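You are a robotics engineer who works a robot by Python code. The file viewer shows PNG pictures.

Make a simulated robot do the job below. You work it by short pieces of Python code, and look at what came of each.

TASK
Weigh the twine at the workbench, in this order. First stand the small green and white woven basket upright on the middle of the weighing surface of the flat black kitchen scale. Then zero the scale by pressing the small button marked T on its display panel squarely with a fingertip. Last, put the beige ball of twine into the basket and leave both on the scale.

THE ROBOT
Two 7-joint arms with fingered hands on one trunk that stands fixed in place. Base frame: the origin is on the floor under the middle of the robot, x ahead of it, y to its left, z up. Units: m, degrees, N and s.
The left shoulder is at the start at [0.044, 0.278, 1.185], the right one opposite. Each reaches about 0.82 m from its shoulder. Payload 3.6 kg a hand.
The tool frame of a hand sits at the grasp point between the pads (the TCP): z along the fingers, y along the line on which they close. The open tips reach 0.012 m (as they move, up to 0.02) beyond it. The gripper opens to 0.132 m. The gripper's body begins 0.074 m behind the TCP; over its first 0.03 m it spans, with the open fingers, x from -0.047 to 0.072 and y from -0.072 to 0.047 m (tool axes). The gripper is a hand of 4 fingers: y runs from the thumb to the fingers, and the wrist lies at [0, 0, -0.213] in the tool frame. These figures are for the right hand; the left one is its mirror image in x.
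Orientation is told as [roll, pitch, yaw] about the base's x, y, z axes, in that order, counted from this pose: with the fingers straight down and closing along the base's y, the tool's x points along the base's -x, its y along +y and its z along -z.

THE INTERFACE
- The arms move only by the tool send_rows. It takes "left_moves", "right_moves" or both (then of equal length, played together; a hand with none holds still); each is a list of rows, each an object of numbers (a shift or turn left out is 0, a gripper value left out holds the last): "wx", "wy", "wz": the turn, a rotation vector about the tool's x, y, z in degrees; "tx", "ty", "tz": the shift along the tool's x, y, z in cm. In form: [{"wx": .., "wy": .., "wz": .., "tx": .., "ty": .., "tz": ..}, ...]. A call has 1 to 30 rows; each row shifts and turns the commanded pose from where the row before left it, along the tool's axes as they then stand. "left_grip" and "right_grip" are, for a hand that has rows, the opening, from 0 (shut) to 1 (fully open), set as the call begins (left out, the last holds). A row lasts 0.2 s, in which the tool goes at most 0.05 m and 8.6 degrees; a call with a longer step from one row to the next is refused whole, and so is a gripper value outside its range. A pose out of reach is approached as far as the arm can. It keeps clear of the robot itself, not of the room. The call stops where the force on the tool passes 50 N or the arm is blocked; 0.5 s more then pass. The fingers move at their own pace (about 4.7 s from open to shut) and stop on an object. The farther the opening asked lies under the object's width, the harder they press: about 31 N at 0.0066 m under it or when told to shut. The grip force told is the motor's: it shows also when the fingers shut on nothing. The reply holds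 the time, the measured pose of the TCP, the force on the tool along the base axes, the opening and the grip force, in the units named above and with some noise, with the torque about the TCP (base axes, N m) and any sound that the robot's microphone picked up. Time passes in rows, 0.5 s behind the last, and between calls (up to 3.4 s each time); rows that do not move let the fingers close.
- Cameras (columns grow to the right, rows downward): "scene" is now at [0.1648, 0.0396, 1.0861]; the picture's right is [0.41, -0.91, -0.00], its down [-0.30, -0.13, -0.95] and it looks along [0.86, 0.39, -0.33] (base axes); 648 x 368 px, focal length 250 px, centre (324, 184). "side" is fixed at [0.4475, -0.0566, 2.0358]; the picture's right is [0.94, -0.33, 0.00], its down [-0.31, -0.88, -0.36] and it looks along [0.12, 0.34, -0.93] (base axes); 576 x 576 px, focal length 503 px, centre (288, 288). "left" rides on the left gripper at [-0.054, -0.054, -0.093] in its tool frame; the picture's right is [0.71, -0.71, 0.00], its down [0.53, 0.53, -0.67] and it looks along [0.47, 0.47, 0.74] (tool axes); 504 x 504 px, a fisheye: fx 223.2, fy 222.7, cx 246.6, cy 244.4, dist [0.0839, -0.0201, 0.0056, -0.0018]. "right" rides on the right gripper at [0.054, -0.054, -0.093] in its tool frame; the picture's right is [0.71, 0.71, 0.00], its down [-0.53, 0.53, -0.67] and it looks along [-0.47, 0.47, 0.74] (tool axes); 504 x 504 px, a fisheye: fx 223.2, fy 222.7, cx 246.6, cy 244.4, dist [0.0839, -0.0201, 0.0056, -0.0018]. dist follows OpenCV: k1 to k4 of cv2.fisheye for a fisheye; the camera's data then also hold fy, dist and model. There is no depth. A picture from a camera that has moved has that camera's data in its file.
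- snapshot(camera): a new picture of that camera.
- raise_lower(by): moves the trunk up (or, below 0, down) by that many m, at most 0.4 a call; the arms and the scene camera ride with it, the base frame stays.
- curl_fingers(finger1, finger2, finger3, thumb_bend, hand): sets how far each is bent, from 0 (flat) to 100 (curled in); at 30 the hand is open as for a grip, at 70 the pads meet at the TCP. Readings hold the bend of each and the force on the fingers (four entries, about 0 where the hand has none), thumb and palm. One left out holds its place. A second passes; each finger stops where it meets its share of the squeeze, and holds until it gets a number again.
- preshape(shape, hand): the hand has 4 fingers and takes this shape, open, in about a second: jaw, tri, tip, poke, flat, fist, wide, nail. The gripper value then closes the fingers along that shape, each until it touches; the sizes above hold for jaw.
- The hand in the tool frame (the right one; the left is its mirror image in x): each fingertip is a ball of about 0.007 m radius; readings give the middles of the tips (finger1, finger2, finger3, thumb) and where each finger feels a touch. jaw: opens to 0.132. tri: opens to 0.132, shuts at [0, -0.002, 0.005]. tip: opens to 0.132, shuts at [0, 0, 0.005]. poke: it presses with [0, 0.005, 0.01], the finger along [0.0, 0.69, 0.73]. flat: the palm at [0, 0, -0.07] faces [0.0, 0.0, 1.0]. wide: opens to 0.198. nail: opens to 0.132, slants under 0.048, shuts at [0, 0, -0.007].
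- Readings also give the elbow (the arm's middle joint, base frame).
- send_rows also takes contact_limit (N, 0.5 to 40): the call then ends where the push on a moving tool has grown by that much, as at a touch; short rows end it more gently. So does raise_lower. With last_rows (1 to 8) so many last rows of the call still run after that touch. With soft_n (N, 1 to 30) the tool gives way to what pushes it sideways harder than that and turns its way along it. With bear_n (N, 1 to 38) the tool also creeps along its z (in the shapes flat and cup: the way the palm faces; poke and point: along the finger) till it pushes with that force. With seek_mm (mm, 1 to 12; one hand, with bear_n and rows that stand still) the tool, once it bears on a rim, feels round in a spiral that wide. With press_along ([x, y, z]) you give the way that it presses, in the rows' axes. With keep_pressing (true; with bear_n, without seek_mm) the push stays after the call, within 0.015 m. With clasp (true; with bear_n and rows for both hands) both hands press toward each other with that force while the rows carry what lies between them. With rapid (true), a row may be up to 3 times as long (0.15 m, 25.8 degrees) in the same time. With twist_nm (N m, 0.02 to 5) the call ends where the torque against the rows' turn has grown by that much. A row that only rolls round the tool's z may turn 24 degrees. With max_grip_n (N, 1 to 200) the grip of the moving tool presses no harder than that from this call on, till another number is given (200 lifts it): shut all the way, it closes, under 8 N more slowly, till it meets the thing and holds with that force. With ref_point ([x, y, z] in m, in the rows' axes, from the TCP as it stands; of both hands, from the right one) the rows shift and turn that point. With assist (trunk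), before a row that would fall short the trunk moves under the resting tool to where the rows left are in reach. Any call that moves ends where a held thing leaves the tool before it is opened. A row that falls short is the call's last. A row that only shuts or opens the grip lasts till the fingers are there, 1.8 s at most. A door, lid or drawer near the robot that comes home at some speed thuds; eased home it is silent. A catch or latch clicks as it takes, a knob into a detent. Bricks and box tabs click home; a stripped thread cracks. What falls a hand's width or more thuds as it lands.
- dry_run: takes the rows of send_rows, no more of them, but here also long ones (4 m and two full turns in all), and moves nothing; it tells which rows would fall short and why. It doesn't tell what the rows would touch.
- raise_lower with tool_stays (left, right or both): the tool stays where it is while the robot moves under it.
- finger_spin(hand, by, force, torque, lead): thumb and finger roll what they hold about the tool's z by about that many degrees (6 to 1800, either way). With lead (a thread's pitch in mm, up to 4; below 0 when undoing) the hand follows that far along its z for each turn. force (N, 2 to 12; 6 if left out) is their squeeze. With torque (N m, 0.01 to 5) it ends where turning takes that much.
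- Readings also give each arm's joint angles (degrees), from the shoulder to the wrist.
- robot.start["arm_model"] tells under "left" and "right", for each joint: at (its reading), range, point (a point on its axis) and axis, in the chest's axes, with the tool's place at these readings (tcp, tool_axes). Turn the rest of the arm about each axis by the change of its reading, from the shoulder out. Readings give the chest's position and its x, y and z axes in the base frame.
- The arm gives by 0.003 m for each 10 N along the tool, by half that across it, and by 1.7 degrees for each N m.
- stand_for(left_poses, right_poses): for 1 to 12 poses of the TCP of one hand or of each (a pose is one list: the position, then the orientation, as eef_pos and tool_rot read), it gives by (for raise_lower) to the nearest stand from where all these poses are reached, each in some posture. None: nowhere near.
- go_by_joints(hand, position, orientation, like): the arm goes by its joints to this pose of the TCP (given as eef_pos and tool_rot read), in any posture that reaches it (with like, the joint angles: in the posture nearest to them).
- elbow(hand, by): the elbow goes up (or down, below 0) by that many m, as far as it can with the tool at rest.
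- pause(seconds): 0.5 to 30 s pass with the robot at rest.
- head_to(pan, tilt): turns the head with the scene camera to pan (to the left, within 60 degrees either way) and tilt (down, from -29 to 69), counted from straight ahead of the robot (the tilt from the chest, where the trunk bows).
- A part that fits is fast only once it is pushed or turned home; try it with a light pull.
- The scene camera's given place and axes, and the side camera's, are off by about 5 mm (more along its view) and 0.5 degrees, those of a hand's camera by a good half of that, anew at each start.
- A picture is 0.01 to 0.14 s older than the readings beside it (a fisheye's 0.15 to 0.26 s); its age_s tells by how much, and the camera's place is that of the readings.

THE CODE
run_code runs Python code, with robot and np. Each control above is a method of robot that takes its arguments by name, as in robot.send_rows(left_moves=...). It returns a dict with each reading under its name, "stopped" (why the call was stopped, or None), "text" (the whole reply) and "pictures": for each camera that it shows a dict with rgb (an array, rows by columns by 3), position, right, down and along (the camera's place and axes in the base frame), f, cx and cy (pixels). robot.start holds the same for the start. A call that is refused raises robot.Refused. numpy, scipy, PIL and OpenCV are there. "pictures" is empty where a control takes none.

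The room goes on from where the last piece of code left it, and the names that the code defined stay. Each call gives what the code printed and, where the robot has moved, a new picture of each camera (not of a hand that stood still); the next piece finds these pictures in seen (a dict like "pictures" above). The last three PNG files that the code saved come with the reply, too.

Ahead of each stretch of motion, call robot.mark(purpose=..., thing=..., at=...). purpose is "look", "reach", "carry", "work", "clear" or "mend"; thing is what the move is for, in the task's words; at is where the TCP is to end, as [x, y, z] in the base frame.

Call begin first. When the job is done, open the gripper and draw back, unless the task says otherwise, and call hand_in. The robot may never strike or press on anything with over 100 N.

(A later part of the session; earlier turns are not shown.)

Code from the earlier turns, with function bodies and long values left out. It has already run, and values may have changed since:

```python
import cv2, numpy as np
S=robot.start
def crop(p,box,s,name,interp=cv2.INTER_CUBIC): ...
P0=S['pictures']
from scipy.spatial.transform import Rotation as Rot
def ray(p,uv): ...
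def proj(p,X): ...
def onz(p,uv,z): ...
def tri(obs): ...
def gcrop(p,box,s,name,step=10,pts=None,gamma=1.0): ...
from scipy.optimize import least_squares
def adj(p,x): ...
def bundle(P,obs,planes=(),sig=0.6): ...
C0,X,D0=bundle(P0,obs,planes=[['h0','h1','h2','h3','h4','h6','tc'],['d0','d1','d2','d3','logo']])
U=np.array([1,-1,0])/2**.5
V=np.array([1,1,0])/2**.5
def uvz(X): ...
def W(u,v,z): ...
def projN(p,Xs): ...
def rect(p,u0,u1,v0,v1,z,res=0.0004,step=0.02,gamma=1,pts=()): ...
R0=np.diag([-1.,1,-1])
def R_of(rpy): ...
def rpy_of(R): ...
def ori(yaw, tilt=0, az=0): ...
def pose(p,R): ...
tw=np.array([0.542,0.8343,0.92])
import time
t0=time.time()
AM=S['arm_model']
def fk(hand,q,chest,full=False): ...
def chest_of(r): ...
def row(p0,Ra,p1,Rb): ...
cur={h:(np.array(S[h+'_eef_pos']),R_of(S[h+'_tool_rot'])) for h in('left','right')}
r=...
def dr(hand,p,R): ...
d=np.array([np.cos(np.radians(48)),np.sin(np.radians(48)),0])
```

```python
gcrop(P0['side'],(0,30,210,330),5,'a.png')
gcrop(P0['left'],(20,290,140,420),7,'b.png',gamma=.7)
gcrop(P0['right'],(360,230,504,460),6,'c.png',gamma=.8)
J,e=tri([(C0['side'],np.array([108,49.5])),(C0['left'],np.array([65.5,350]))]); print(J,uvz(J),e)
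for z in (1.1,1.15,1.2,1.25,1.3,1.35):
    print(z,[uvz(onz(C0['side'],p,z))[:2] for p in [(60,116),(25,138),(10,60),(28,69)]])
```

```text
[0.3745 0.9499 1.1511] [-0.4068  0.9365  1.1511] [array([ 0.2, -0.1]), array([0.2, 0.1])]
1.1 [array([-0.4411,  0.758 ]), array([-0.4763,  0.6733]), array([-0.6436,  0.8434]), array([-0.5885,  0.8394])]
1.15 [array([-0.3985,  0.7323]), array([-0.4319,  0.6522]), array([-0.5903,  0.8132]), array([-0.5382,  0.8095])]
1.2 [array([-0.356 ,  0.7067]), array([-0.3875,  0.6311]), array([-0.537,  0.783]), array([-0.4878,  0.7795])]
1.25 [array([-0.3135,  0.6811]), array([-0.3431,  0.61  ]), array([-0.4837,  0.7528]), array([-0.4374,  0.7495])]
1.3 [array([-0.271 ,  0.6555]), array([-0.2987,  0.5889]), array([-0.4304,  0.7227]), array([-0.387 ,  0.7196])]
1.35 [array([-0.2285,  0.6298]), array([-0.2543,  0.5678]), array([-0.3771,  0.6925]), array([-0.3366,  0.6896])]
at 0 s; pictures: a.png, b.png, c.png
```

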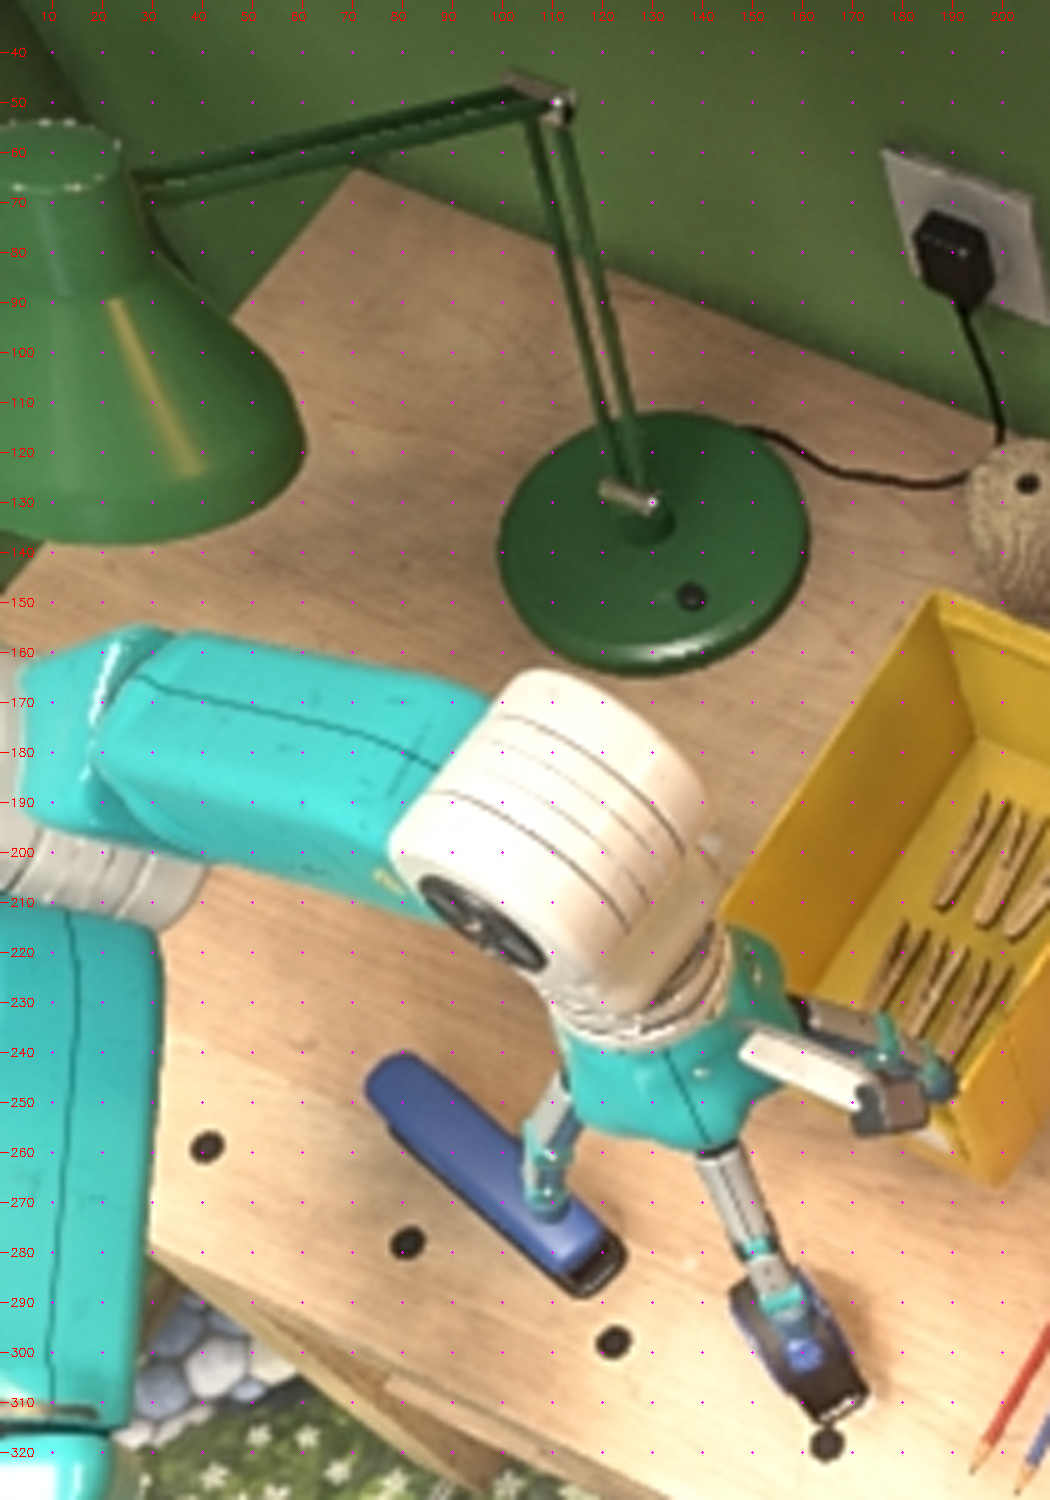

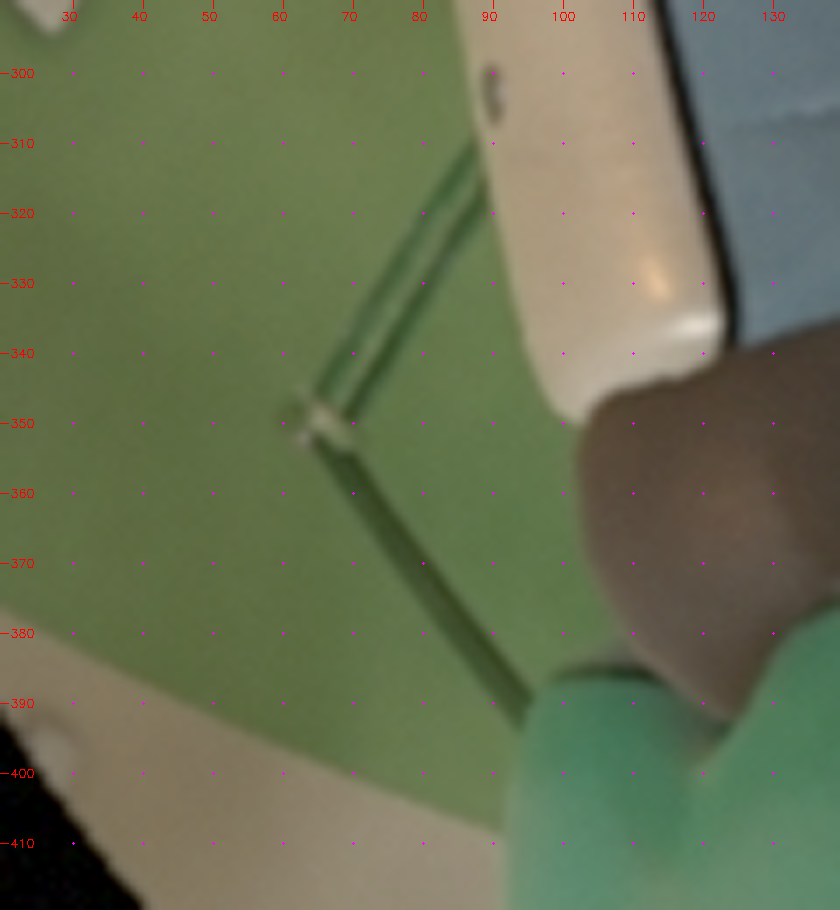

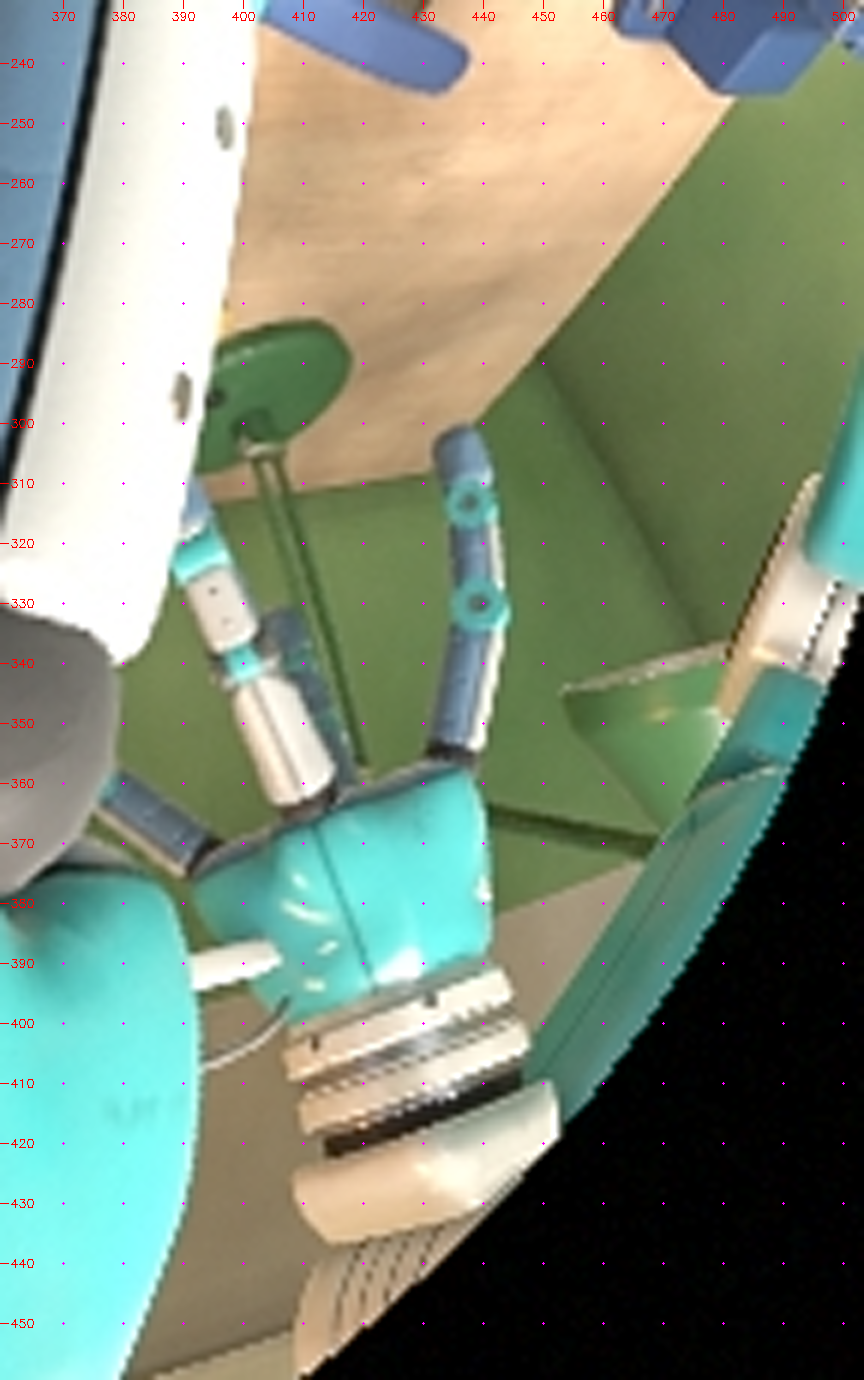

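```python
pl,Rl=cur['left']
def axis_pt(p,uv):
    o,d=ray(p,uv); a=Rl[:,2]
    A=np.array([d,-a]).T; s=np.linalg.lstsq(A,pl-o,rcond=None)[0]
    q=o+s[0]*d; return Rl.T@(q-pl)
for n,uv in dict(palmR=(439,358),palmL=(391.5,376),bodyR=(441.5,387),bodyL=(407,399),flR=(445,394),flL=(407,406),fl2R=(448,403),fl2L=(409.5,415),wR=(452.5,413),wL=(408,429),wL2=(410,452),k1=(439.3,330),k2=(437.6,313),tip=(435.5,304),base=(434.5,356)).items():
    q=axis_pt(C0['right'],uv); print(n,q,np.hypot(q[0],q[1]).round(4))
Sx,e=tri([(C0['side'],np.array([60,112])),(C0['right'],np.array([453,345]))]); print('shade',Sx,uvz(Sx),e)
for n,uv in dict(a=(78,198),b=(108,163),c=(141,187)).items():
    q=axis_pt(C0['side'],uv); print(n,q,np.hypot(q[0],q[1]).round(4))
print('elbow',uvz(S['left_elbow']),'sh',uvz([0.044,0.278,1.185]))
# fan + shelf
F,e=tri([(C0['side'],np.array([507,290.5])),(C0['scene'],np.array([415,78]))]); print('fan hub',F,uvz(F),e)
for z in (1.3,1.35,1.4,1.45,1.5): print(z,uvz(onz(C0['side'],(150,0),z)),uvz(onz(C0['side'],(570,157),z)))
o,d=ray(C0['scene'],(346,41)); print('bracket',uvz(o+d*(1.04-o@V)/(d@V)))
o,d=ray(C0['scene'],(193,28)); print('bracket',uvz(o+d*(1.04-o@V)/(d@V)))
```

```text
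palmR [ 0.0404  0.0001 -0.0788] 0.0404
palmL [-0.0406 -0.0081 -0.077 ] 0.0414
bodyR [ 0.0283  0.0009 -0.1227] 0.0283
bodyL [-0.0276 -0.0046 -0.121 ] 0.0279
flR [ 0.0299  0.0008 -0.135 ] 0.0299
flL [-0.0304 -0.0053 -0.1317] 0.0308
fl2R [ 0.03    0.0008 -0.1497] 0.03
fl2L [-0.0302 -0.0052 -0.1466] 0.0306
wR [ 0.032   0.0007 -0.1667] 0.032
wL [-0.0372 -0.0071 -0.167 ] 0.0378
wL2 [-0.0412 -0.0083 -0.2027] 0.042
k1 [ 0.0589 -0.0025 -0.0378] 0.059
k2 [ 0.0689 -0.0045 -0.0109] 0.069
tip [ 0.0728 -0.0055  0.0048] 0.073
base [ 0.035   0.0005 -0.0726] 0.035
shade [0.2473 0.7716 1.1897] [-0.3707  0.7205  1.1897] [array([-0., -0.]), array([-0.,  0.])]
a [ 0.038  -0.0128 -0.2476] 0.0401
b [-0.0178  0.0035 -0.2804] 0.0181
c [-0.0428  0.0061 -0.2048] 0.0432
elbow [-0.292   0.5043  1.2726] sh [-0.1655  0.2277  1.185 ]
fan hub [0.961  0.1192 1.1458] [0.5953 0.7638 1.1458] [array([0.3, 0.6]), array([-0.5, -0. ])]
1.3 [-0.2744  0.9721  1.3   ] [0.5806 0.9713 1.3   ]
1.35 [-0.2317  0.925   1.35  ] [0.5654 0.9243 1.35  ]
1.4 [-0.1889  0.8779  1.4   ] [0.5502 0.8773 1.4   ]
1.45 [-0.1462  0.8309  1.45  ] [0.535  0.8302 1.45  ]
1.5 [-0.1034  0.7838  1.5   ] [0.5199 0.7832 1.5   ]
bracket [0.5122 1.04   1.2817]
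bracket [0.0336 1.04   1.2808]
at 0 s; pictures: none, as the robot has not moved
```

```python
B=np.array([X[k] for k in('b0','b1','b2','b3')]); bc=B.mean(0)
ew=(B[2]-B[3]+B[1]-B[0]); nn=(B[0]-B[3]+B[1]-B[2])
print(bc,np.degrees(np.arctan2(ew[1],ew[0])),np.degrees(np.arctan2(nn[1],nn[0])),np.linalg.norm(ew)/2,np.linalg.norm(nn)/2)
def Rz(a): return Rot.from_euler('z',a,degrees=True).as_matrix()
def Rax(ax,a): return Rot.from_rotvec(np.array(ax)/np.linalg.norm(ax)*np.radians(a)).as_matrix()
def gR(a,b): return Rax(U,a)@Rax(V,-b)@R0
for a,b in [(20,12),(22,14),(25,10),(28,8),(32,5),(22,0),(30,-10)]:
    Rg=gR(a,b); 
    print(a,b,uvz(Rg[:,2]))
    print('  pick',dr('right',W(0.554,0.436,0.936),Rz(16)@Rg))
    print('  place',dr('right',W(0.221,0.508,0.96),Rg))
```

```text
[ 0.7327 -0.0226  0.9679] -29.424304158405754 61.31254856087057 0.14121096631232963 0.1406109658534587
20 12 [ 0.2079  0.3345 -0.9192]
  pick every row is in reach
  place right hand would fall short: row 1 (row 1: the arm would meet the robot's body; short by 0.129 m and 8.0 degrees; no clear posture reaches the last pose from here; it does with the tool turned by [28.0, -2.0, 11.0] degrees about the base axes)
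22 14 [ 0.2419  0.3635 -0.8996]
  pick every row is in reach
  place right hand would fall short: row 1 (row 1: the arm would meet the robot's body; short by 0.129 m and 9.0 degrees; no clear posture reaches the last pose from here; it does with the tool turned by [27.0, -2.0, 13.0] degrees about the base axes)
25 10 [ 0.1736  0.4162 -0.8925]
  pick every row is in reach
  place right hand would fall short: row 1 (row 1: the arm would meet the robot's body; short by 0.093 m and 6.0 degrees; no clear posture reaches the last pose from here; it does with the tool turned by [14.0, -1.0, 6.0] degrees about the base axes)
28 8 [ 0.1392  0.4649 -0.8744]
  pick every row is in reach
  place right hand would fall short: row 1 (row 1: the arm would meet the robot's body; short by 0.058 m and 5.0 degrees; no clear posture reaches the last pose from here; it does with the tool turned by [14.0, -1.0, 6.0] degrees about the base axes)
32 5 [ 0.0872  0.5279 -0.8448]
  pick every row is in reach
  place right hand would fall short: row 1 (row 1: the arm would meet the robot's body; short by 0.018 m and 2.0 degrees; no clear posture reaches the last pose from here; it does with the tool turned by [13.0, -1.0, 6.0] degrees about the base axes)
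22 0 [ 0.      0.3746 -0.9272]
  pick right hand would fall short: row 1 (row 1: the arm is stretched; short by 0.041 m and 2.0 degrees; no clear posture reaches the last pose from here; it does with the tool turned by [9.0, -27.0, -8.0] degrees about the base axes)
  place right hand would fall short: row 1 (row 1: the arm would meet the robot's body; short by 0.075 m and 5.0 degrees; no clear posture reaches the last pose from here; it does with the tool turned by [14.0, -1.0, 4.0] degrees about the base axes)
30 -10 [-0.1736  0.4924 -0.8529]
  pick right hand would fall short: row 1 (row 1: the arm is stretched; short by 0.057 m and 5.0 degrees; no clear posture reaches the last pose from here; it does with the tool turned by [10.0, -25.0, -14.0] degrees about the base axes)
  place every row is in reach
at 0 s; pictures: scene, side
```

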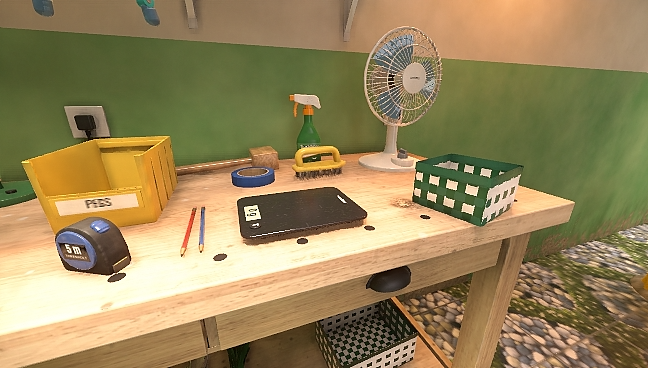

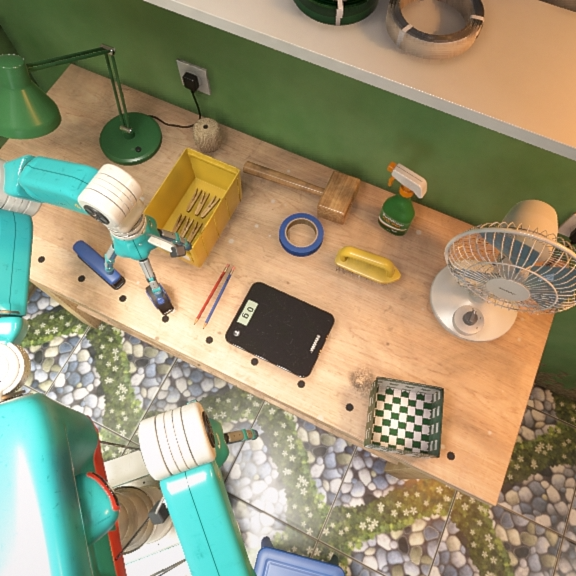

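```python
from scipy.interpolate import CubicSpline, PchipInterpolator
from scipy.spatial.transform import Slerp
def path(wps,vmax=0.035,wmax=6.5,nmin=2,ease=(True,True)):
    P=np.array([w[0] for w in wps]); Rs=Rot.from_matrix(np.array([w[1] for w in wps]))
    seg=[max(np.linalg.norm(P[i+1]-P[i])/vmax,np.degrees((Rs[i].inv()*Rs[i+1]).magnitude())/wmax,1e-3) for i in range(len(P)-1)]
    s=np.r_[0,np.cumsum(seg)]; fp=PchipInterpolator(s,P) if len(P)>2 else (lambda t:P[0]+np.outer(t/s[-1],P[1]-P[0])); fr=Slerp(s,Rs)
    n=max(nmin,int(np.ceil(s[-1]+0.9*sum(ease))))
    while True:
        w=np.ones(n)
        if ease[0]: w[:2]*=[0.35,0.75][:n]
        if ease[1]: w[-2:]*=[0.75,0.35][-n:]
        t=np.clip(np.r_[0,np.cumsum(w)]/w.sum()*s[-1],0,s[-1])
        pp=fp(t); RR=fr(t).as_matrix()
        rows=[row(pp[i],RR[i],pp[i+1],RR[i+1]) for i in range(n)]
        if all(np.linalg.norm([r['tx'],r['ty'],r['tz']])<4.9 and np.linalg.norm([r['wx'],r['wy'],r['wz']])<8.4 for r in rows): return rows
        n+=1
def drp(wps,hand='left',**k):
    rows=[row(*wps[i],*wps[i+1]) for i in range(len(wps)-1)]
    return robot.dry_run(**{hand+'_moves':rows})['text'].split('\n')[0].replace('; with assist the robot looks for a place from which the rows are in reach','')
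yawB=-29.0+45
eB=Rz(yawB)@U
pw=bc-0.069*eB; print(pw,(B[0]+B[3])/2)
for a in (20,22,24,26,28):
    Rg=Rz(yawB)@Rax(V,-a)@R0
    pg=np.r_[pw[:2],0.938]
    print(a,Rg[:,2],drp([cur['left'],(pg+[0,0,0.07],Rg),(pg,Rg),(pg+[0,0,0.06],Rg),(W(0.152,0.577,1.0),Rz(-yawB)@Rg),(W(0.152,0.577,0.955),Rz(-yawB)@Rg)]))
```

```text
[0.6723 0.0109 0.9679] [0.6712 0.0121 0.9678]
20 [ 0.2991 -0.1658 -0.9397] left hand would fall short: row 1, 2, 3 (row 1: the arm is stretched; short by 0.006 m and 0.0 degrees; another posture of the arm reaches the last pose)
22 [ 0.3276 -0.1816 -0.9272] every row is in reach
24 [ 0.3557 -0.1972 -0.9135] every row is in reach
26 [ 0.3834 -0.2125 -0.8988] every row is in reach
28 [ 0.4106 -0.2276 -0.8829] every row is in reach
at 0 s; pictures: scene, side
```

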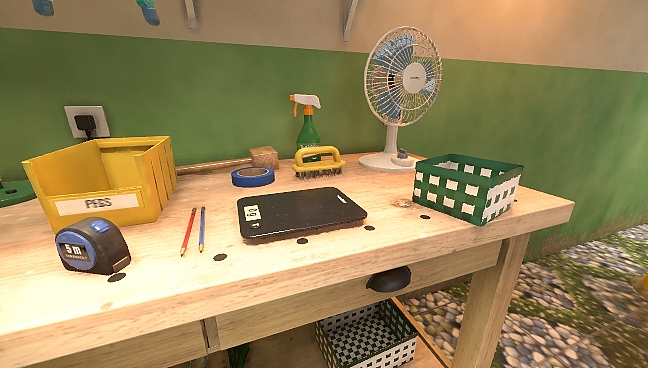

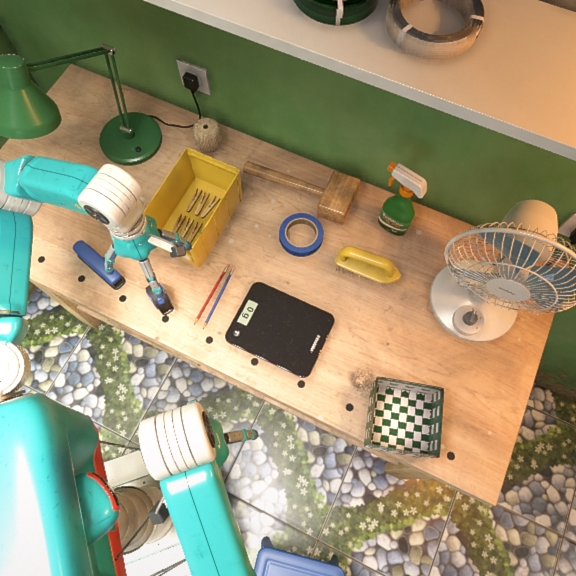

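```python
last={}
def show(r,h='left'):
    last.update(r); cur[h]=(np.array(r[h+'_eef_pos']),R_of(r[h+'_tool_rot']))
    print('stopped:',r['stopped'],'uvz',uvz(cur[h][0]))
    print('\n'.join(l for l in r['text'].split('\n') if not l.startswith('right_')))
Rg=Rz(yawB)@Rax(V,-23)@R0
pg=np.r_[(pw-0.002*eB)[:2],0.938]
pre=pg+[0,0,0.065]-0.008*eB
rows=path([cur['left'],(pre,Rg)],vmax=0.04)
print(len(rows),robot.dry_run(left_moves=rows)['text'])
robot.mark(purpose='reach',thing='small green and white woven basket',at=pg.tolist())
r=robot.send_rows(left_moves=rows,left_grip=0.42); show(r); print(pre,rpy_of(Rg))
cmd=(pre,Rg)
```

```text
16 every row is in reach
left fingertips at the last pose, as now bent (base frame): [[0.731, 0.037, 1.021], [0.648, 0.083, 0.981], [0.598, -0.007, 0.981], [0.681, -0.054, 1.021]]
stopped: None uvz [0.4591 0.4798 1.0068]
time: 4.5
left_eef_pos: [0.6639, 0.0146, 1.0068]
left_tool_rot: [-16.5, -16.2, 18.3]
left_ft_force: [-0.2, 0.4, 0.2]
left_moment: [0.02, -0.03, 0.02]
left_gripper_width: 0.0555
left_grip_force: 0.0
left_shape: jaw
left_bend: [54.0, 54.0, 54.0, 53.0]
left_finger forces: [0.1, 0.1, 0.0, 0.0, 0.0, 0.1]
left_fingertips: [[-0.0339, 0.0003, 0.0046], [0.0005, 0.0338, 0.0047], [0.0341, 0.0, 0.005], [0.0001, -0.035, 0.0055]]
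left_joint angles: [91.7, 12.5, -64.8, 36.0, -102.0, 71.5, -32.8]
left_elbow: [0.3522, 0.2194, 1.1874]
left joints allow a turn about the tool's z of: [140.0, -210.0]
trunk travel left (down, up): [-0.447, 0.229]
chest position: [0.0049, -0.0001, 1.1692]
chest axes: [[0.9997, 0.0, -0.0228], [0.0, 1.0, 0.0001], [0.0228, 0.0, 0.9997]]
head pan, tilt: [24.1, 18.9]
[0.6636 0.0157 1.003 ] [-16.7071 -16.0388  18.3703]
at 4 s; pictures: scene, left, side
```

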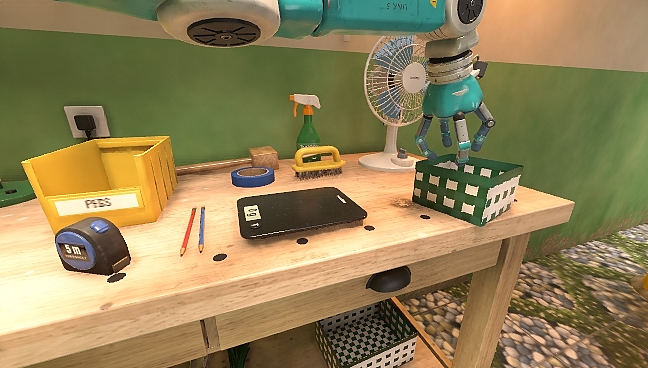

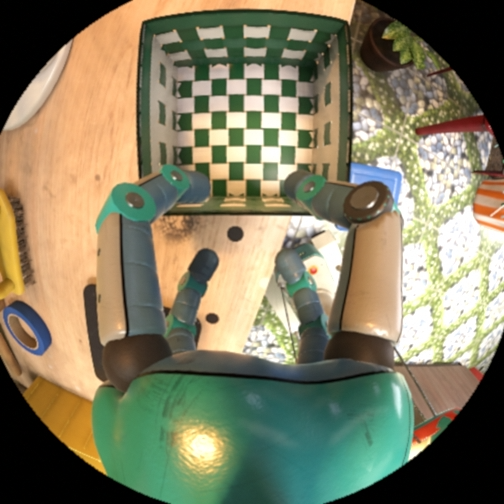

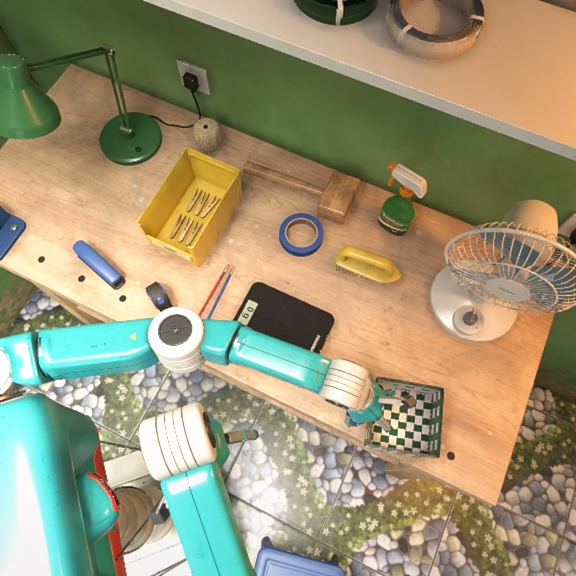

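```python
def est(r,h='left'):
    P,RR=fk(h,r[h+'_joint angles'],chest_of(r)); return P,RR
print(est(r)[0],rpy_of(est(r)[1]))
L1=seen['left']; print(L1['position'], cur['left'][0]+cur['left'][1]@np.array([-0.054,-0.054,-0.093]))
tips=[cur['left'][0]+cur['left'][1]@np.array(t) for t in r['left_fingertips']]
gcrop(L1,(100,0,400,330),4,'a.png',step=20,pts=list(B)+[X['h4'],X['h3'],pg]+tips)
def cam(c): return adj(seen[c],D0[c])
gcrop(cam('scene'),(390,20,550,240),5,'b.png',step=20,pts=list(B)+tips)
```

```text
[0.6624 0.0152 1.0079] [-16.5095 -16.0871  18.2519]
[ 0.6946 -0.0019  1.12  ] [ 0.6934 -0.0024  1.1222]
at 4 s; pictures: a.png, b.png
```

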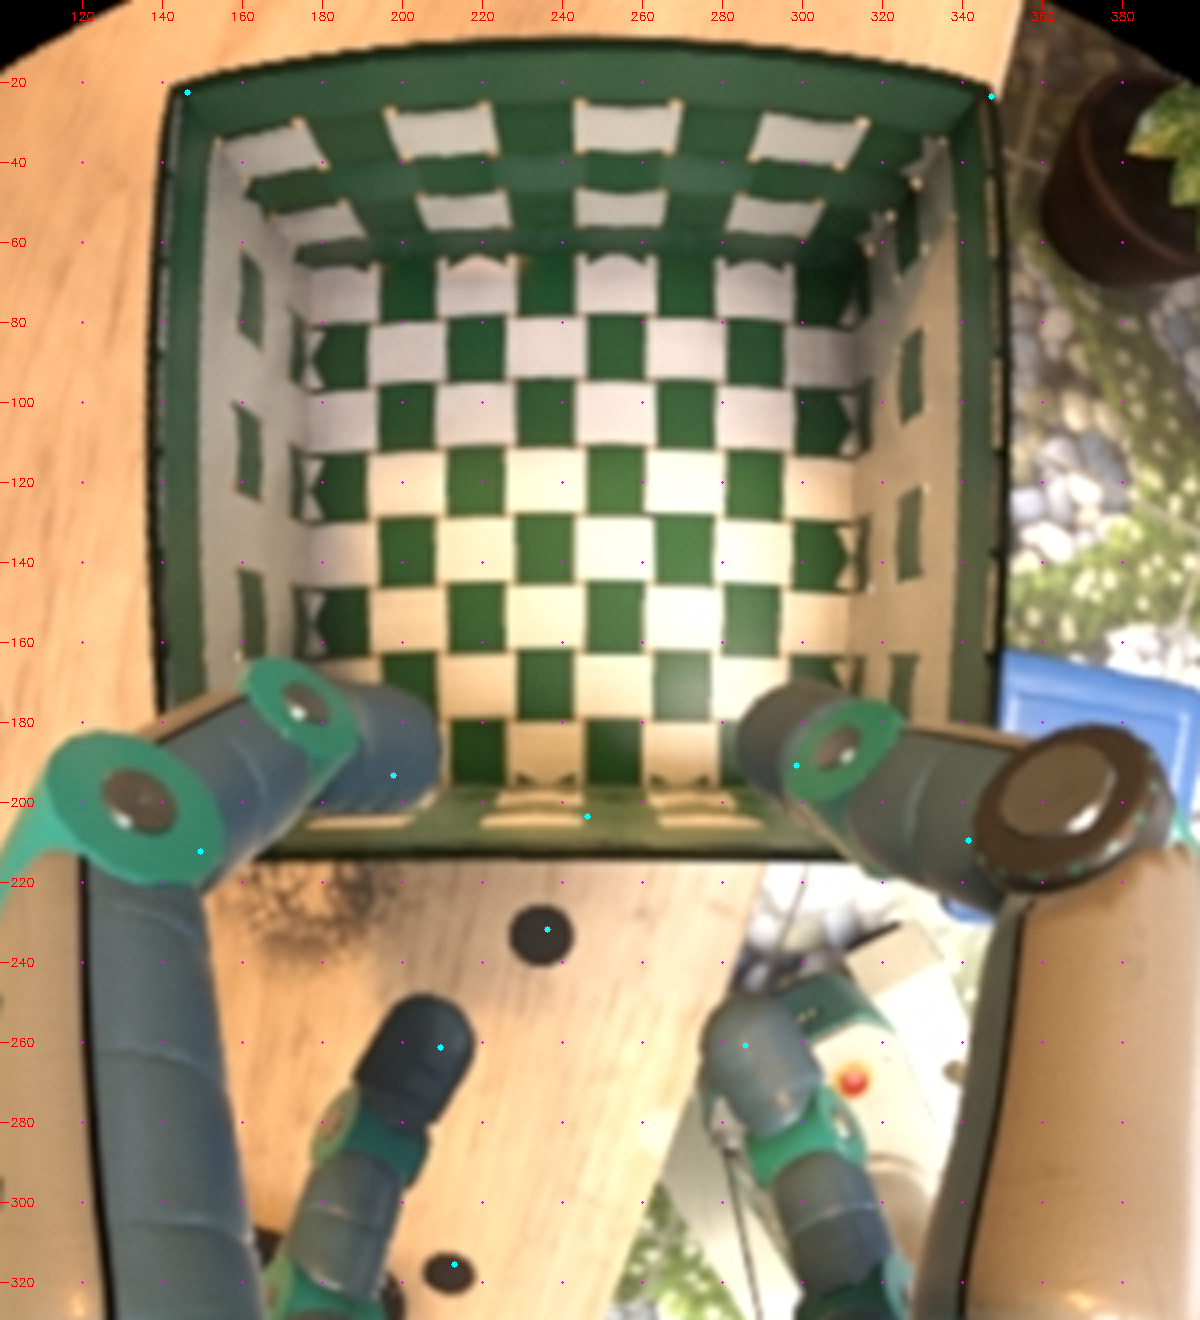

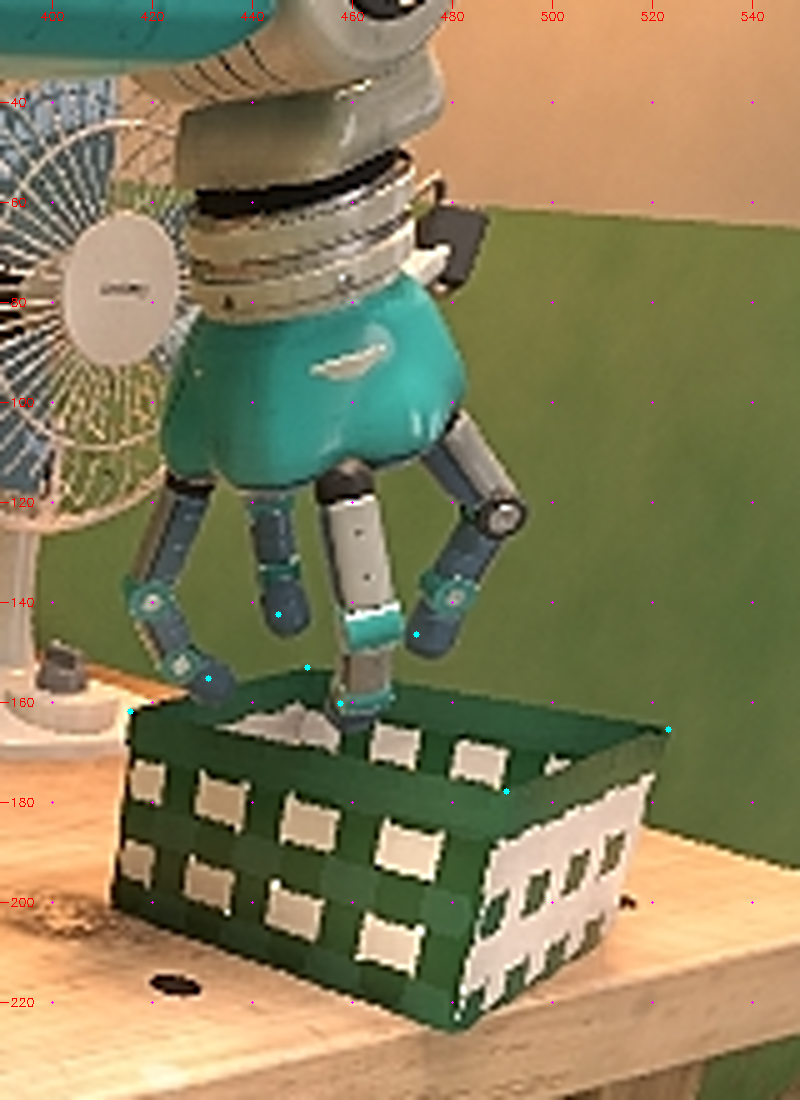

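```python
def go(wps,grip=None,vmax=0.035,wmax=6.5,start=None,extra=0,check=True,ease=(True,True),**k):
    st=start or cur['left']
    rows=path([st]+wps,vmax=vmax,wmax=wmax,ease=ease)+[{'tx':0.}]*extra
    if check:
        t=robot.dry_run(left_moves=rows)['text'].split('\n')[0]
        if 'every row' not in t: print('NOT MOVED',t); raise RuntimeError('reach')
    if grip is not None: k['left_grip']=grip
    r=robot.send_rows(left_moves=rows,**k); show(r); return r
r=go([(pg,Rg)],vmax=0.018,start=(cur['left'][0],Rg))
if r['stopped'] is None and np.linalg.norm(r['left_ft_force'])<2:
    r=robot.send_rows(left_moves=[{'tx':0.}]*3,left_grip=0.0,max_grip_n=10); show(r)
```

```text
stopped: None uvz [0.4656 0.482  0.9377]
time: 6.3
left_eef_pos: [0.6701, 0.0116, 0.9377]
left_tool_rot: [-16.5, -15.9, 18.2]
left_ft_force: [-0.6, -0.4, -0.8]
left_moment: [0.01, -0.03, -0.01]
left_gripper_width: 0.0555
left_grip_force: 0.1
left_shape: jaw
left_bend: [54.0, 54.0, 54.0, 53.0]
left_finger forces: [0.0, 0.0, 0.0, 0.0, 0.0, 0.1]
left_fingertips: [[-0.0339, 0.0003, 0.0046], [0.0005, 0.0338, 0.0047], [0.0341, 0.0, 0.005], [0.0001, -0.035, 0.0055]]
left_joint angles: [87.3, 6.6, -66.4, 27.0, -102.8, 64.4, -37.2]
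left_elbow: [0.3442, 0.1971, 1.1527]
left joints allow a turn about the tool's z of: [130.0, -210.0]
trunk travel left (down, up): [-0.447, 0.229]
chest position: [0.0049, 0.0, 1.1692]
chest axes: [[0.9997, 0.0, -0.0229], [0.0, 1.0, 0.0], [0.0229, 0.0, 0.9997]]
head pan, tilt: [24.1, 18.9]
stopped: None uvz [0.4653 0.4822 0.9372]
time: 8.8
left_eef_pos: [0.67, 0.0119, 0.9372]
left_tool_rot: [-16.4, -16.0, 18.2]
left_ft_force: [-0.3, -0.4, 0.3]
left_mean force: [-0.08, 0.13, 0.24]
left_moment: [0.05, 0.08, 0.03]
left_gripper_width: 0.0082
left_grip_force: 9.8
left_shape: jaw
left_bend: [69.0, 69.0, 69.0, 67.0]
left_finger forces: [7.7, 8.1, 7.5, 0.0, 7.1, 0.0]
left_fingertips: [[-0.0087, 0.0001, 0.0049], [0.0008, 0.0091, 0.0053], [0.0089, 0.0, 0.0058], [0.0004, -0.01, 0.0043]]
left_touch: [[-0.0058, 0.0024, 0.004], [-0.0028, 0.0058, 0.0079], [0.0056, -0.0035, 0.0071], [0.0029, -0.0058, 0.0039]]
left_joint angles: [87.2, 6.6, -66.4, 26.8, -102.8, 64.5, -37.3]
left_elbow: [0.3464, 0.1965, 1.1518]
left joints allow a turn about the tool's z of: [130.0, -210.0]
trunk travel left (down, up): [-0.447, 0.229]
chest position: [0.005, 0.0, 1.1692]
chest axes: [[0.9997, 0.0, -0.023], [0.0, 1.0, 0.0], [0.023, 0.0, 0.9997]]
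head pan, tilt: [24.1, 18.9]
at 9 s; pictures: scene, left, side
```

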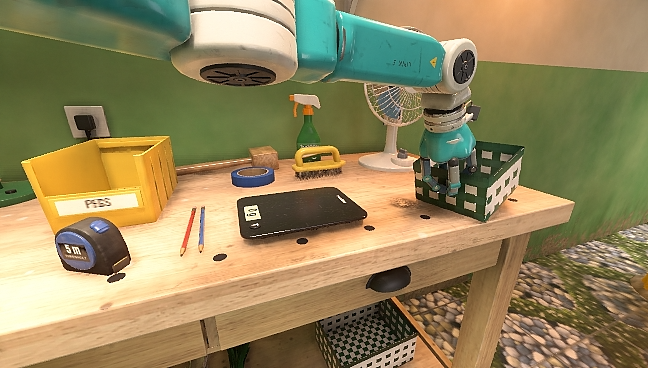

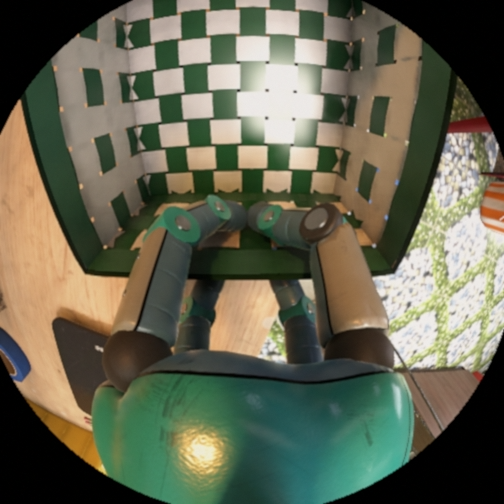

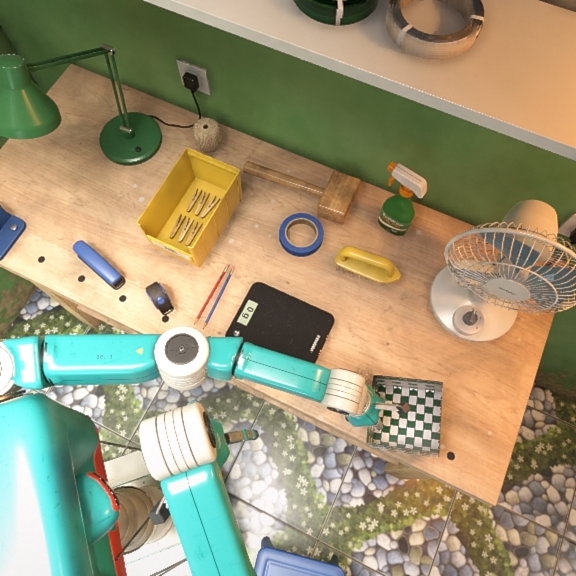

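```python
gcrop(cam('scene'),(400,120,550,240),8,'a.png')
gcrop(cam('side'),(350,365,470,470),9,'b.png')
gcrop(seen['left'],(0,0,504,330),3,'c.png',step=20)
```

```text
at 9 s; pictures: a.png, b.png, c.png
```

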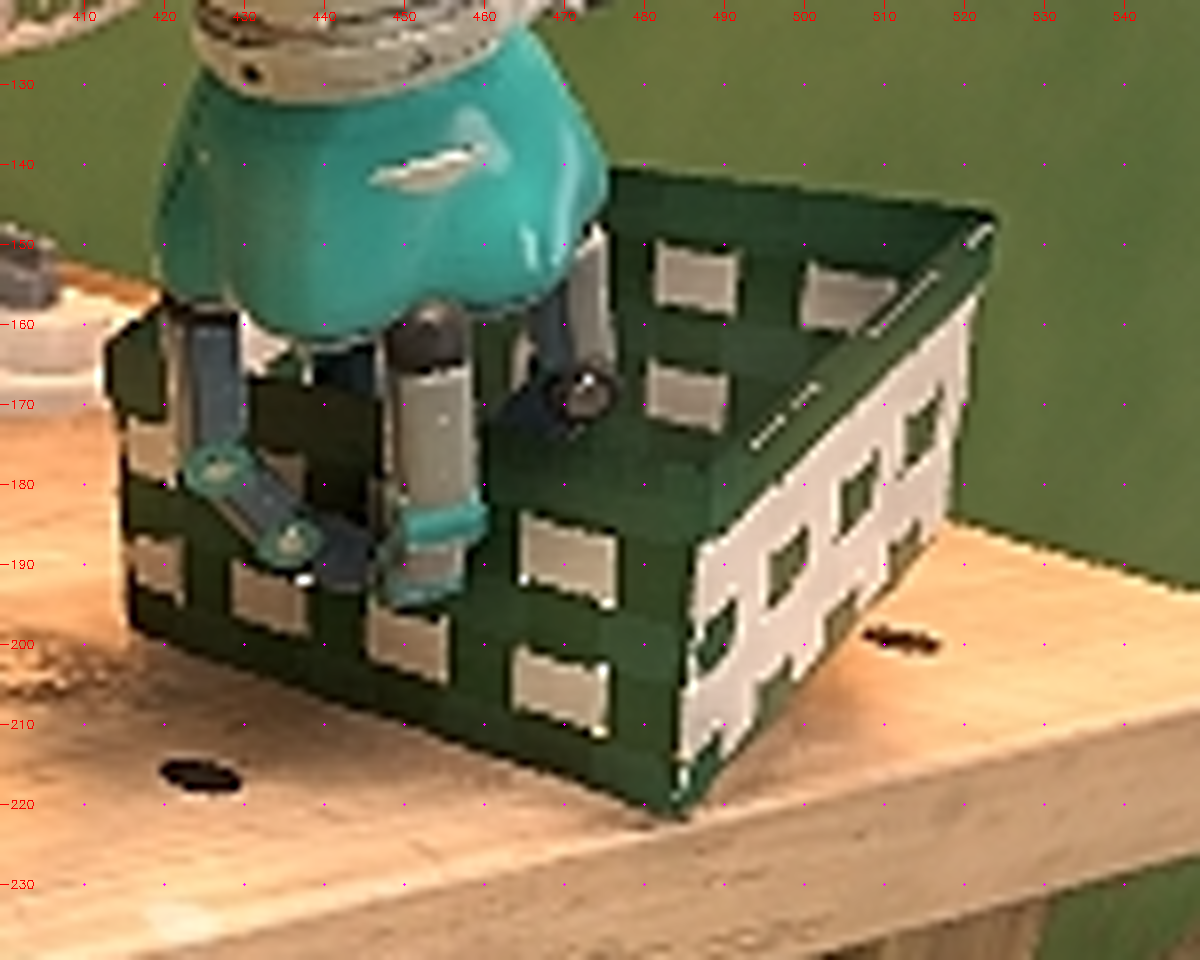

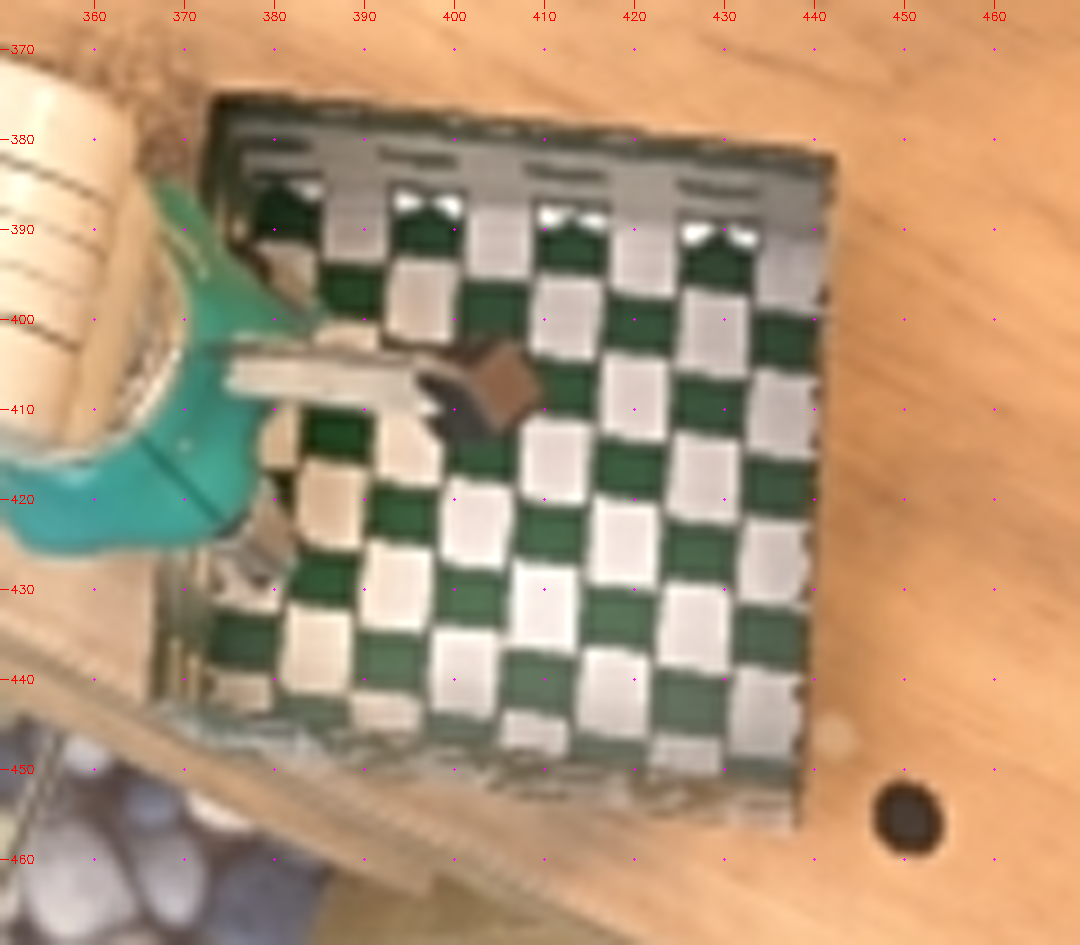

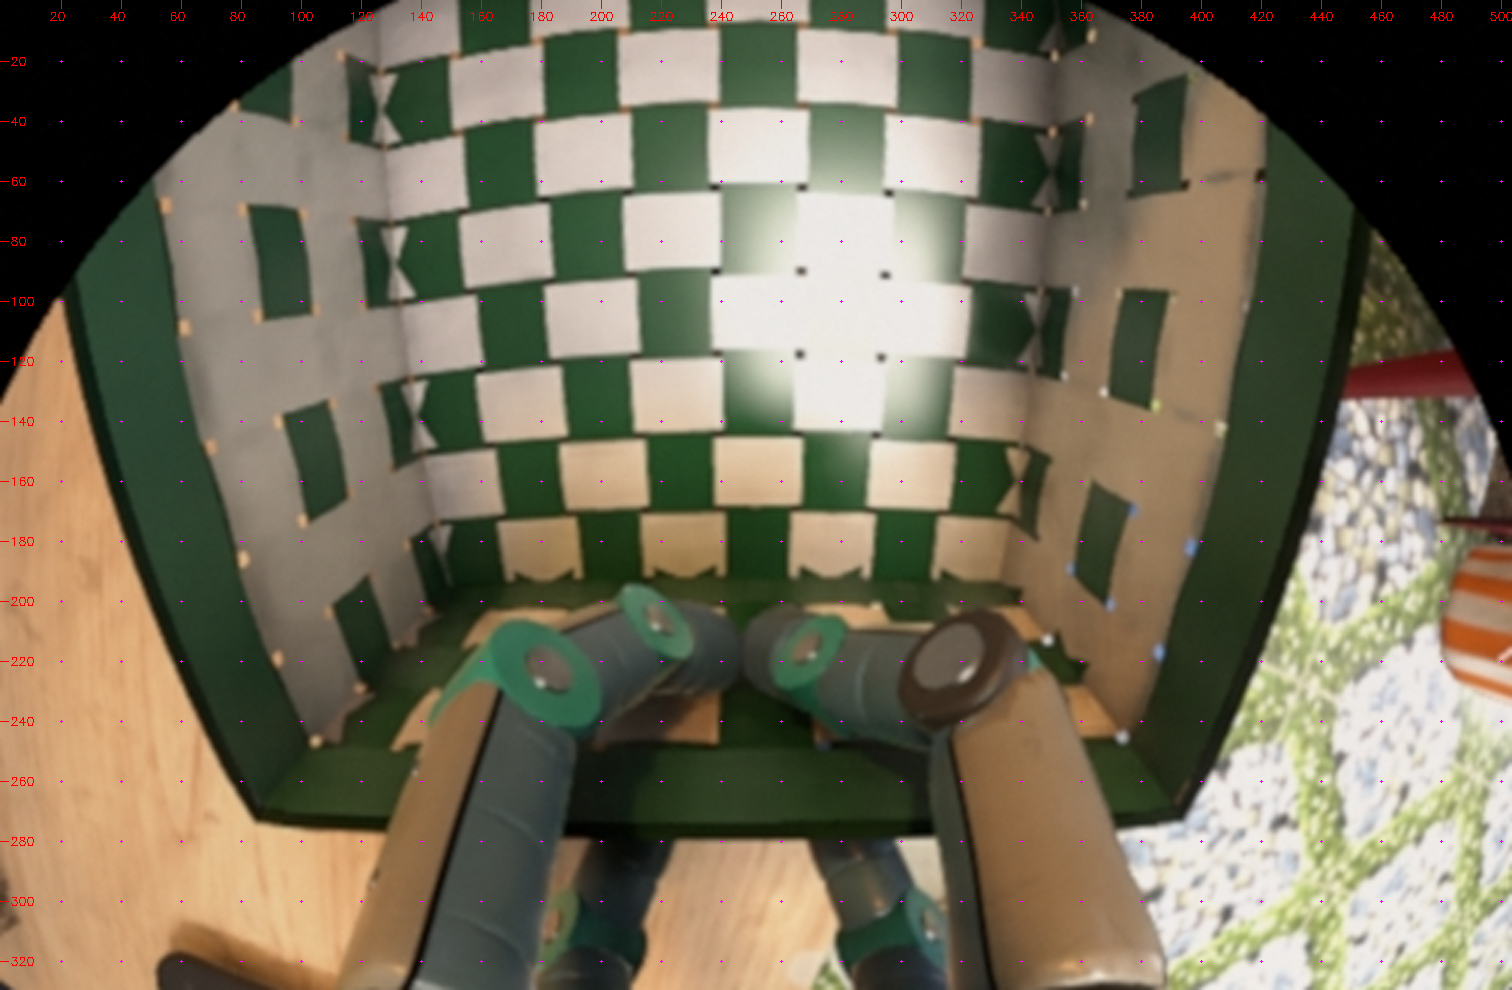

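```python
h=0.0705; H=0.0885
BM={'b0':(-h,h,H),'b1':(h,h,H),'b2':(h,-h,H),'b3':(-h,-h,H),'bb0':(-h+.001,h-.001,0.001),'bb1':(h-.001,h-.001,0.001),'bb2':(h-.001,-h+.001,0.001),'bb3':(-h+.001,-h+.001,0.001)}
def fitB(ob,x0):
    def f(x):
        R=Rot.from_euler('xyz',x[3:],degrees=True).as_matrix()
        return np.concatenate([proj(c,x[:3]+R@BM[n])-uv for c,n,uv in ob])
    s=least_squares(f,x0,x_scale=[.01]*3+[5]*3); print('fit',s.x,uvz(s.x[:3]),np.round(s.fun,1))
    return s.x[:3],Rot.from_euler('xyz',s.x[3:],degrees=True).as_matrix()
sc,sd=cam('scene'),cam('side')
pb,Rb=fitB([(sc,'b0',(412.3,162.3)),(sc,'b2',(524.2,146.3)),(sc,'b3',(488,178)),(sc,'bb0',(415.3,198.3)),(sc,'bb3',(484.3,222.3)),
 (sd,'b0',(373.3,374.8)),(sd,'b1',(442.4,381.8)),(sd,'b2',(438,456.5)),(sd,'b3',(366.3,443.5))],np.r_[bc[:2],0.89,0,-15,-29])
Rrel=Rg.T@Rb; prel=Rg.T@(pb-pg)
Rb_t=Rz(-45); pb_t=W(0.221,0.577,0.8974)
Rp=Rb_t@Rrel.T; pp=pb_t-Rp@prel
print(pp,uvz(pp),rpy_of(Rp))
sl=Slerp([0,1],Rot.from_matrix([Rg,Rp]))
wps=[(pg+[-0.006,0.004,0.045],Rg),(0.5*(pg+pp)+[0,0,0.06],sl(0.55).as_matrix()),(pp+[0,0,0.022],Rp)]
print(robot.dry_run(left_moves=path([(pg,Rg)]+wps))['text'])
```

```text
fit [  0.7444  -0.0284   0.9008  -0.2492 -15.1933 -29.3653] [0.5464 0.5063 0.9008] [ 0.6 -0.1  0.4  0.5  0.7  0.6  0.4 -0.2 -0.2 -0.8  0.2  0.3 -0.1  1.2
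 -0.3 -2.5 -0.6 -0.7]
[0.5128 0.3012 0.9553] [0.1496 0.5756 0.9553] [-5.2946 -5.7578  0.5954]
every row is in reach
left fingertips at the last pose, as now bent (base frame): [[0.521, 0.302, 0.972], [0.512, 0.311, 0.97], [0.503, 0.302, 0.97], [0.512, 0.292, 0.973]]
at 9 s; pictures: scene, side
```

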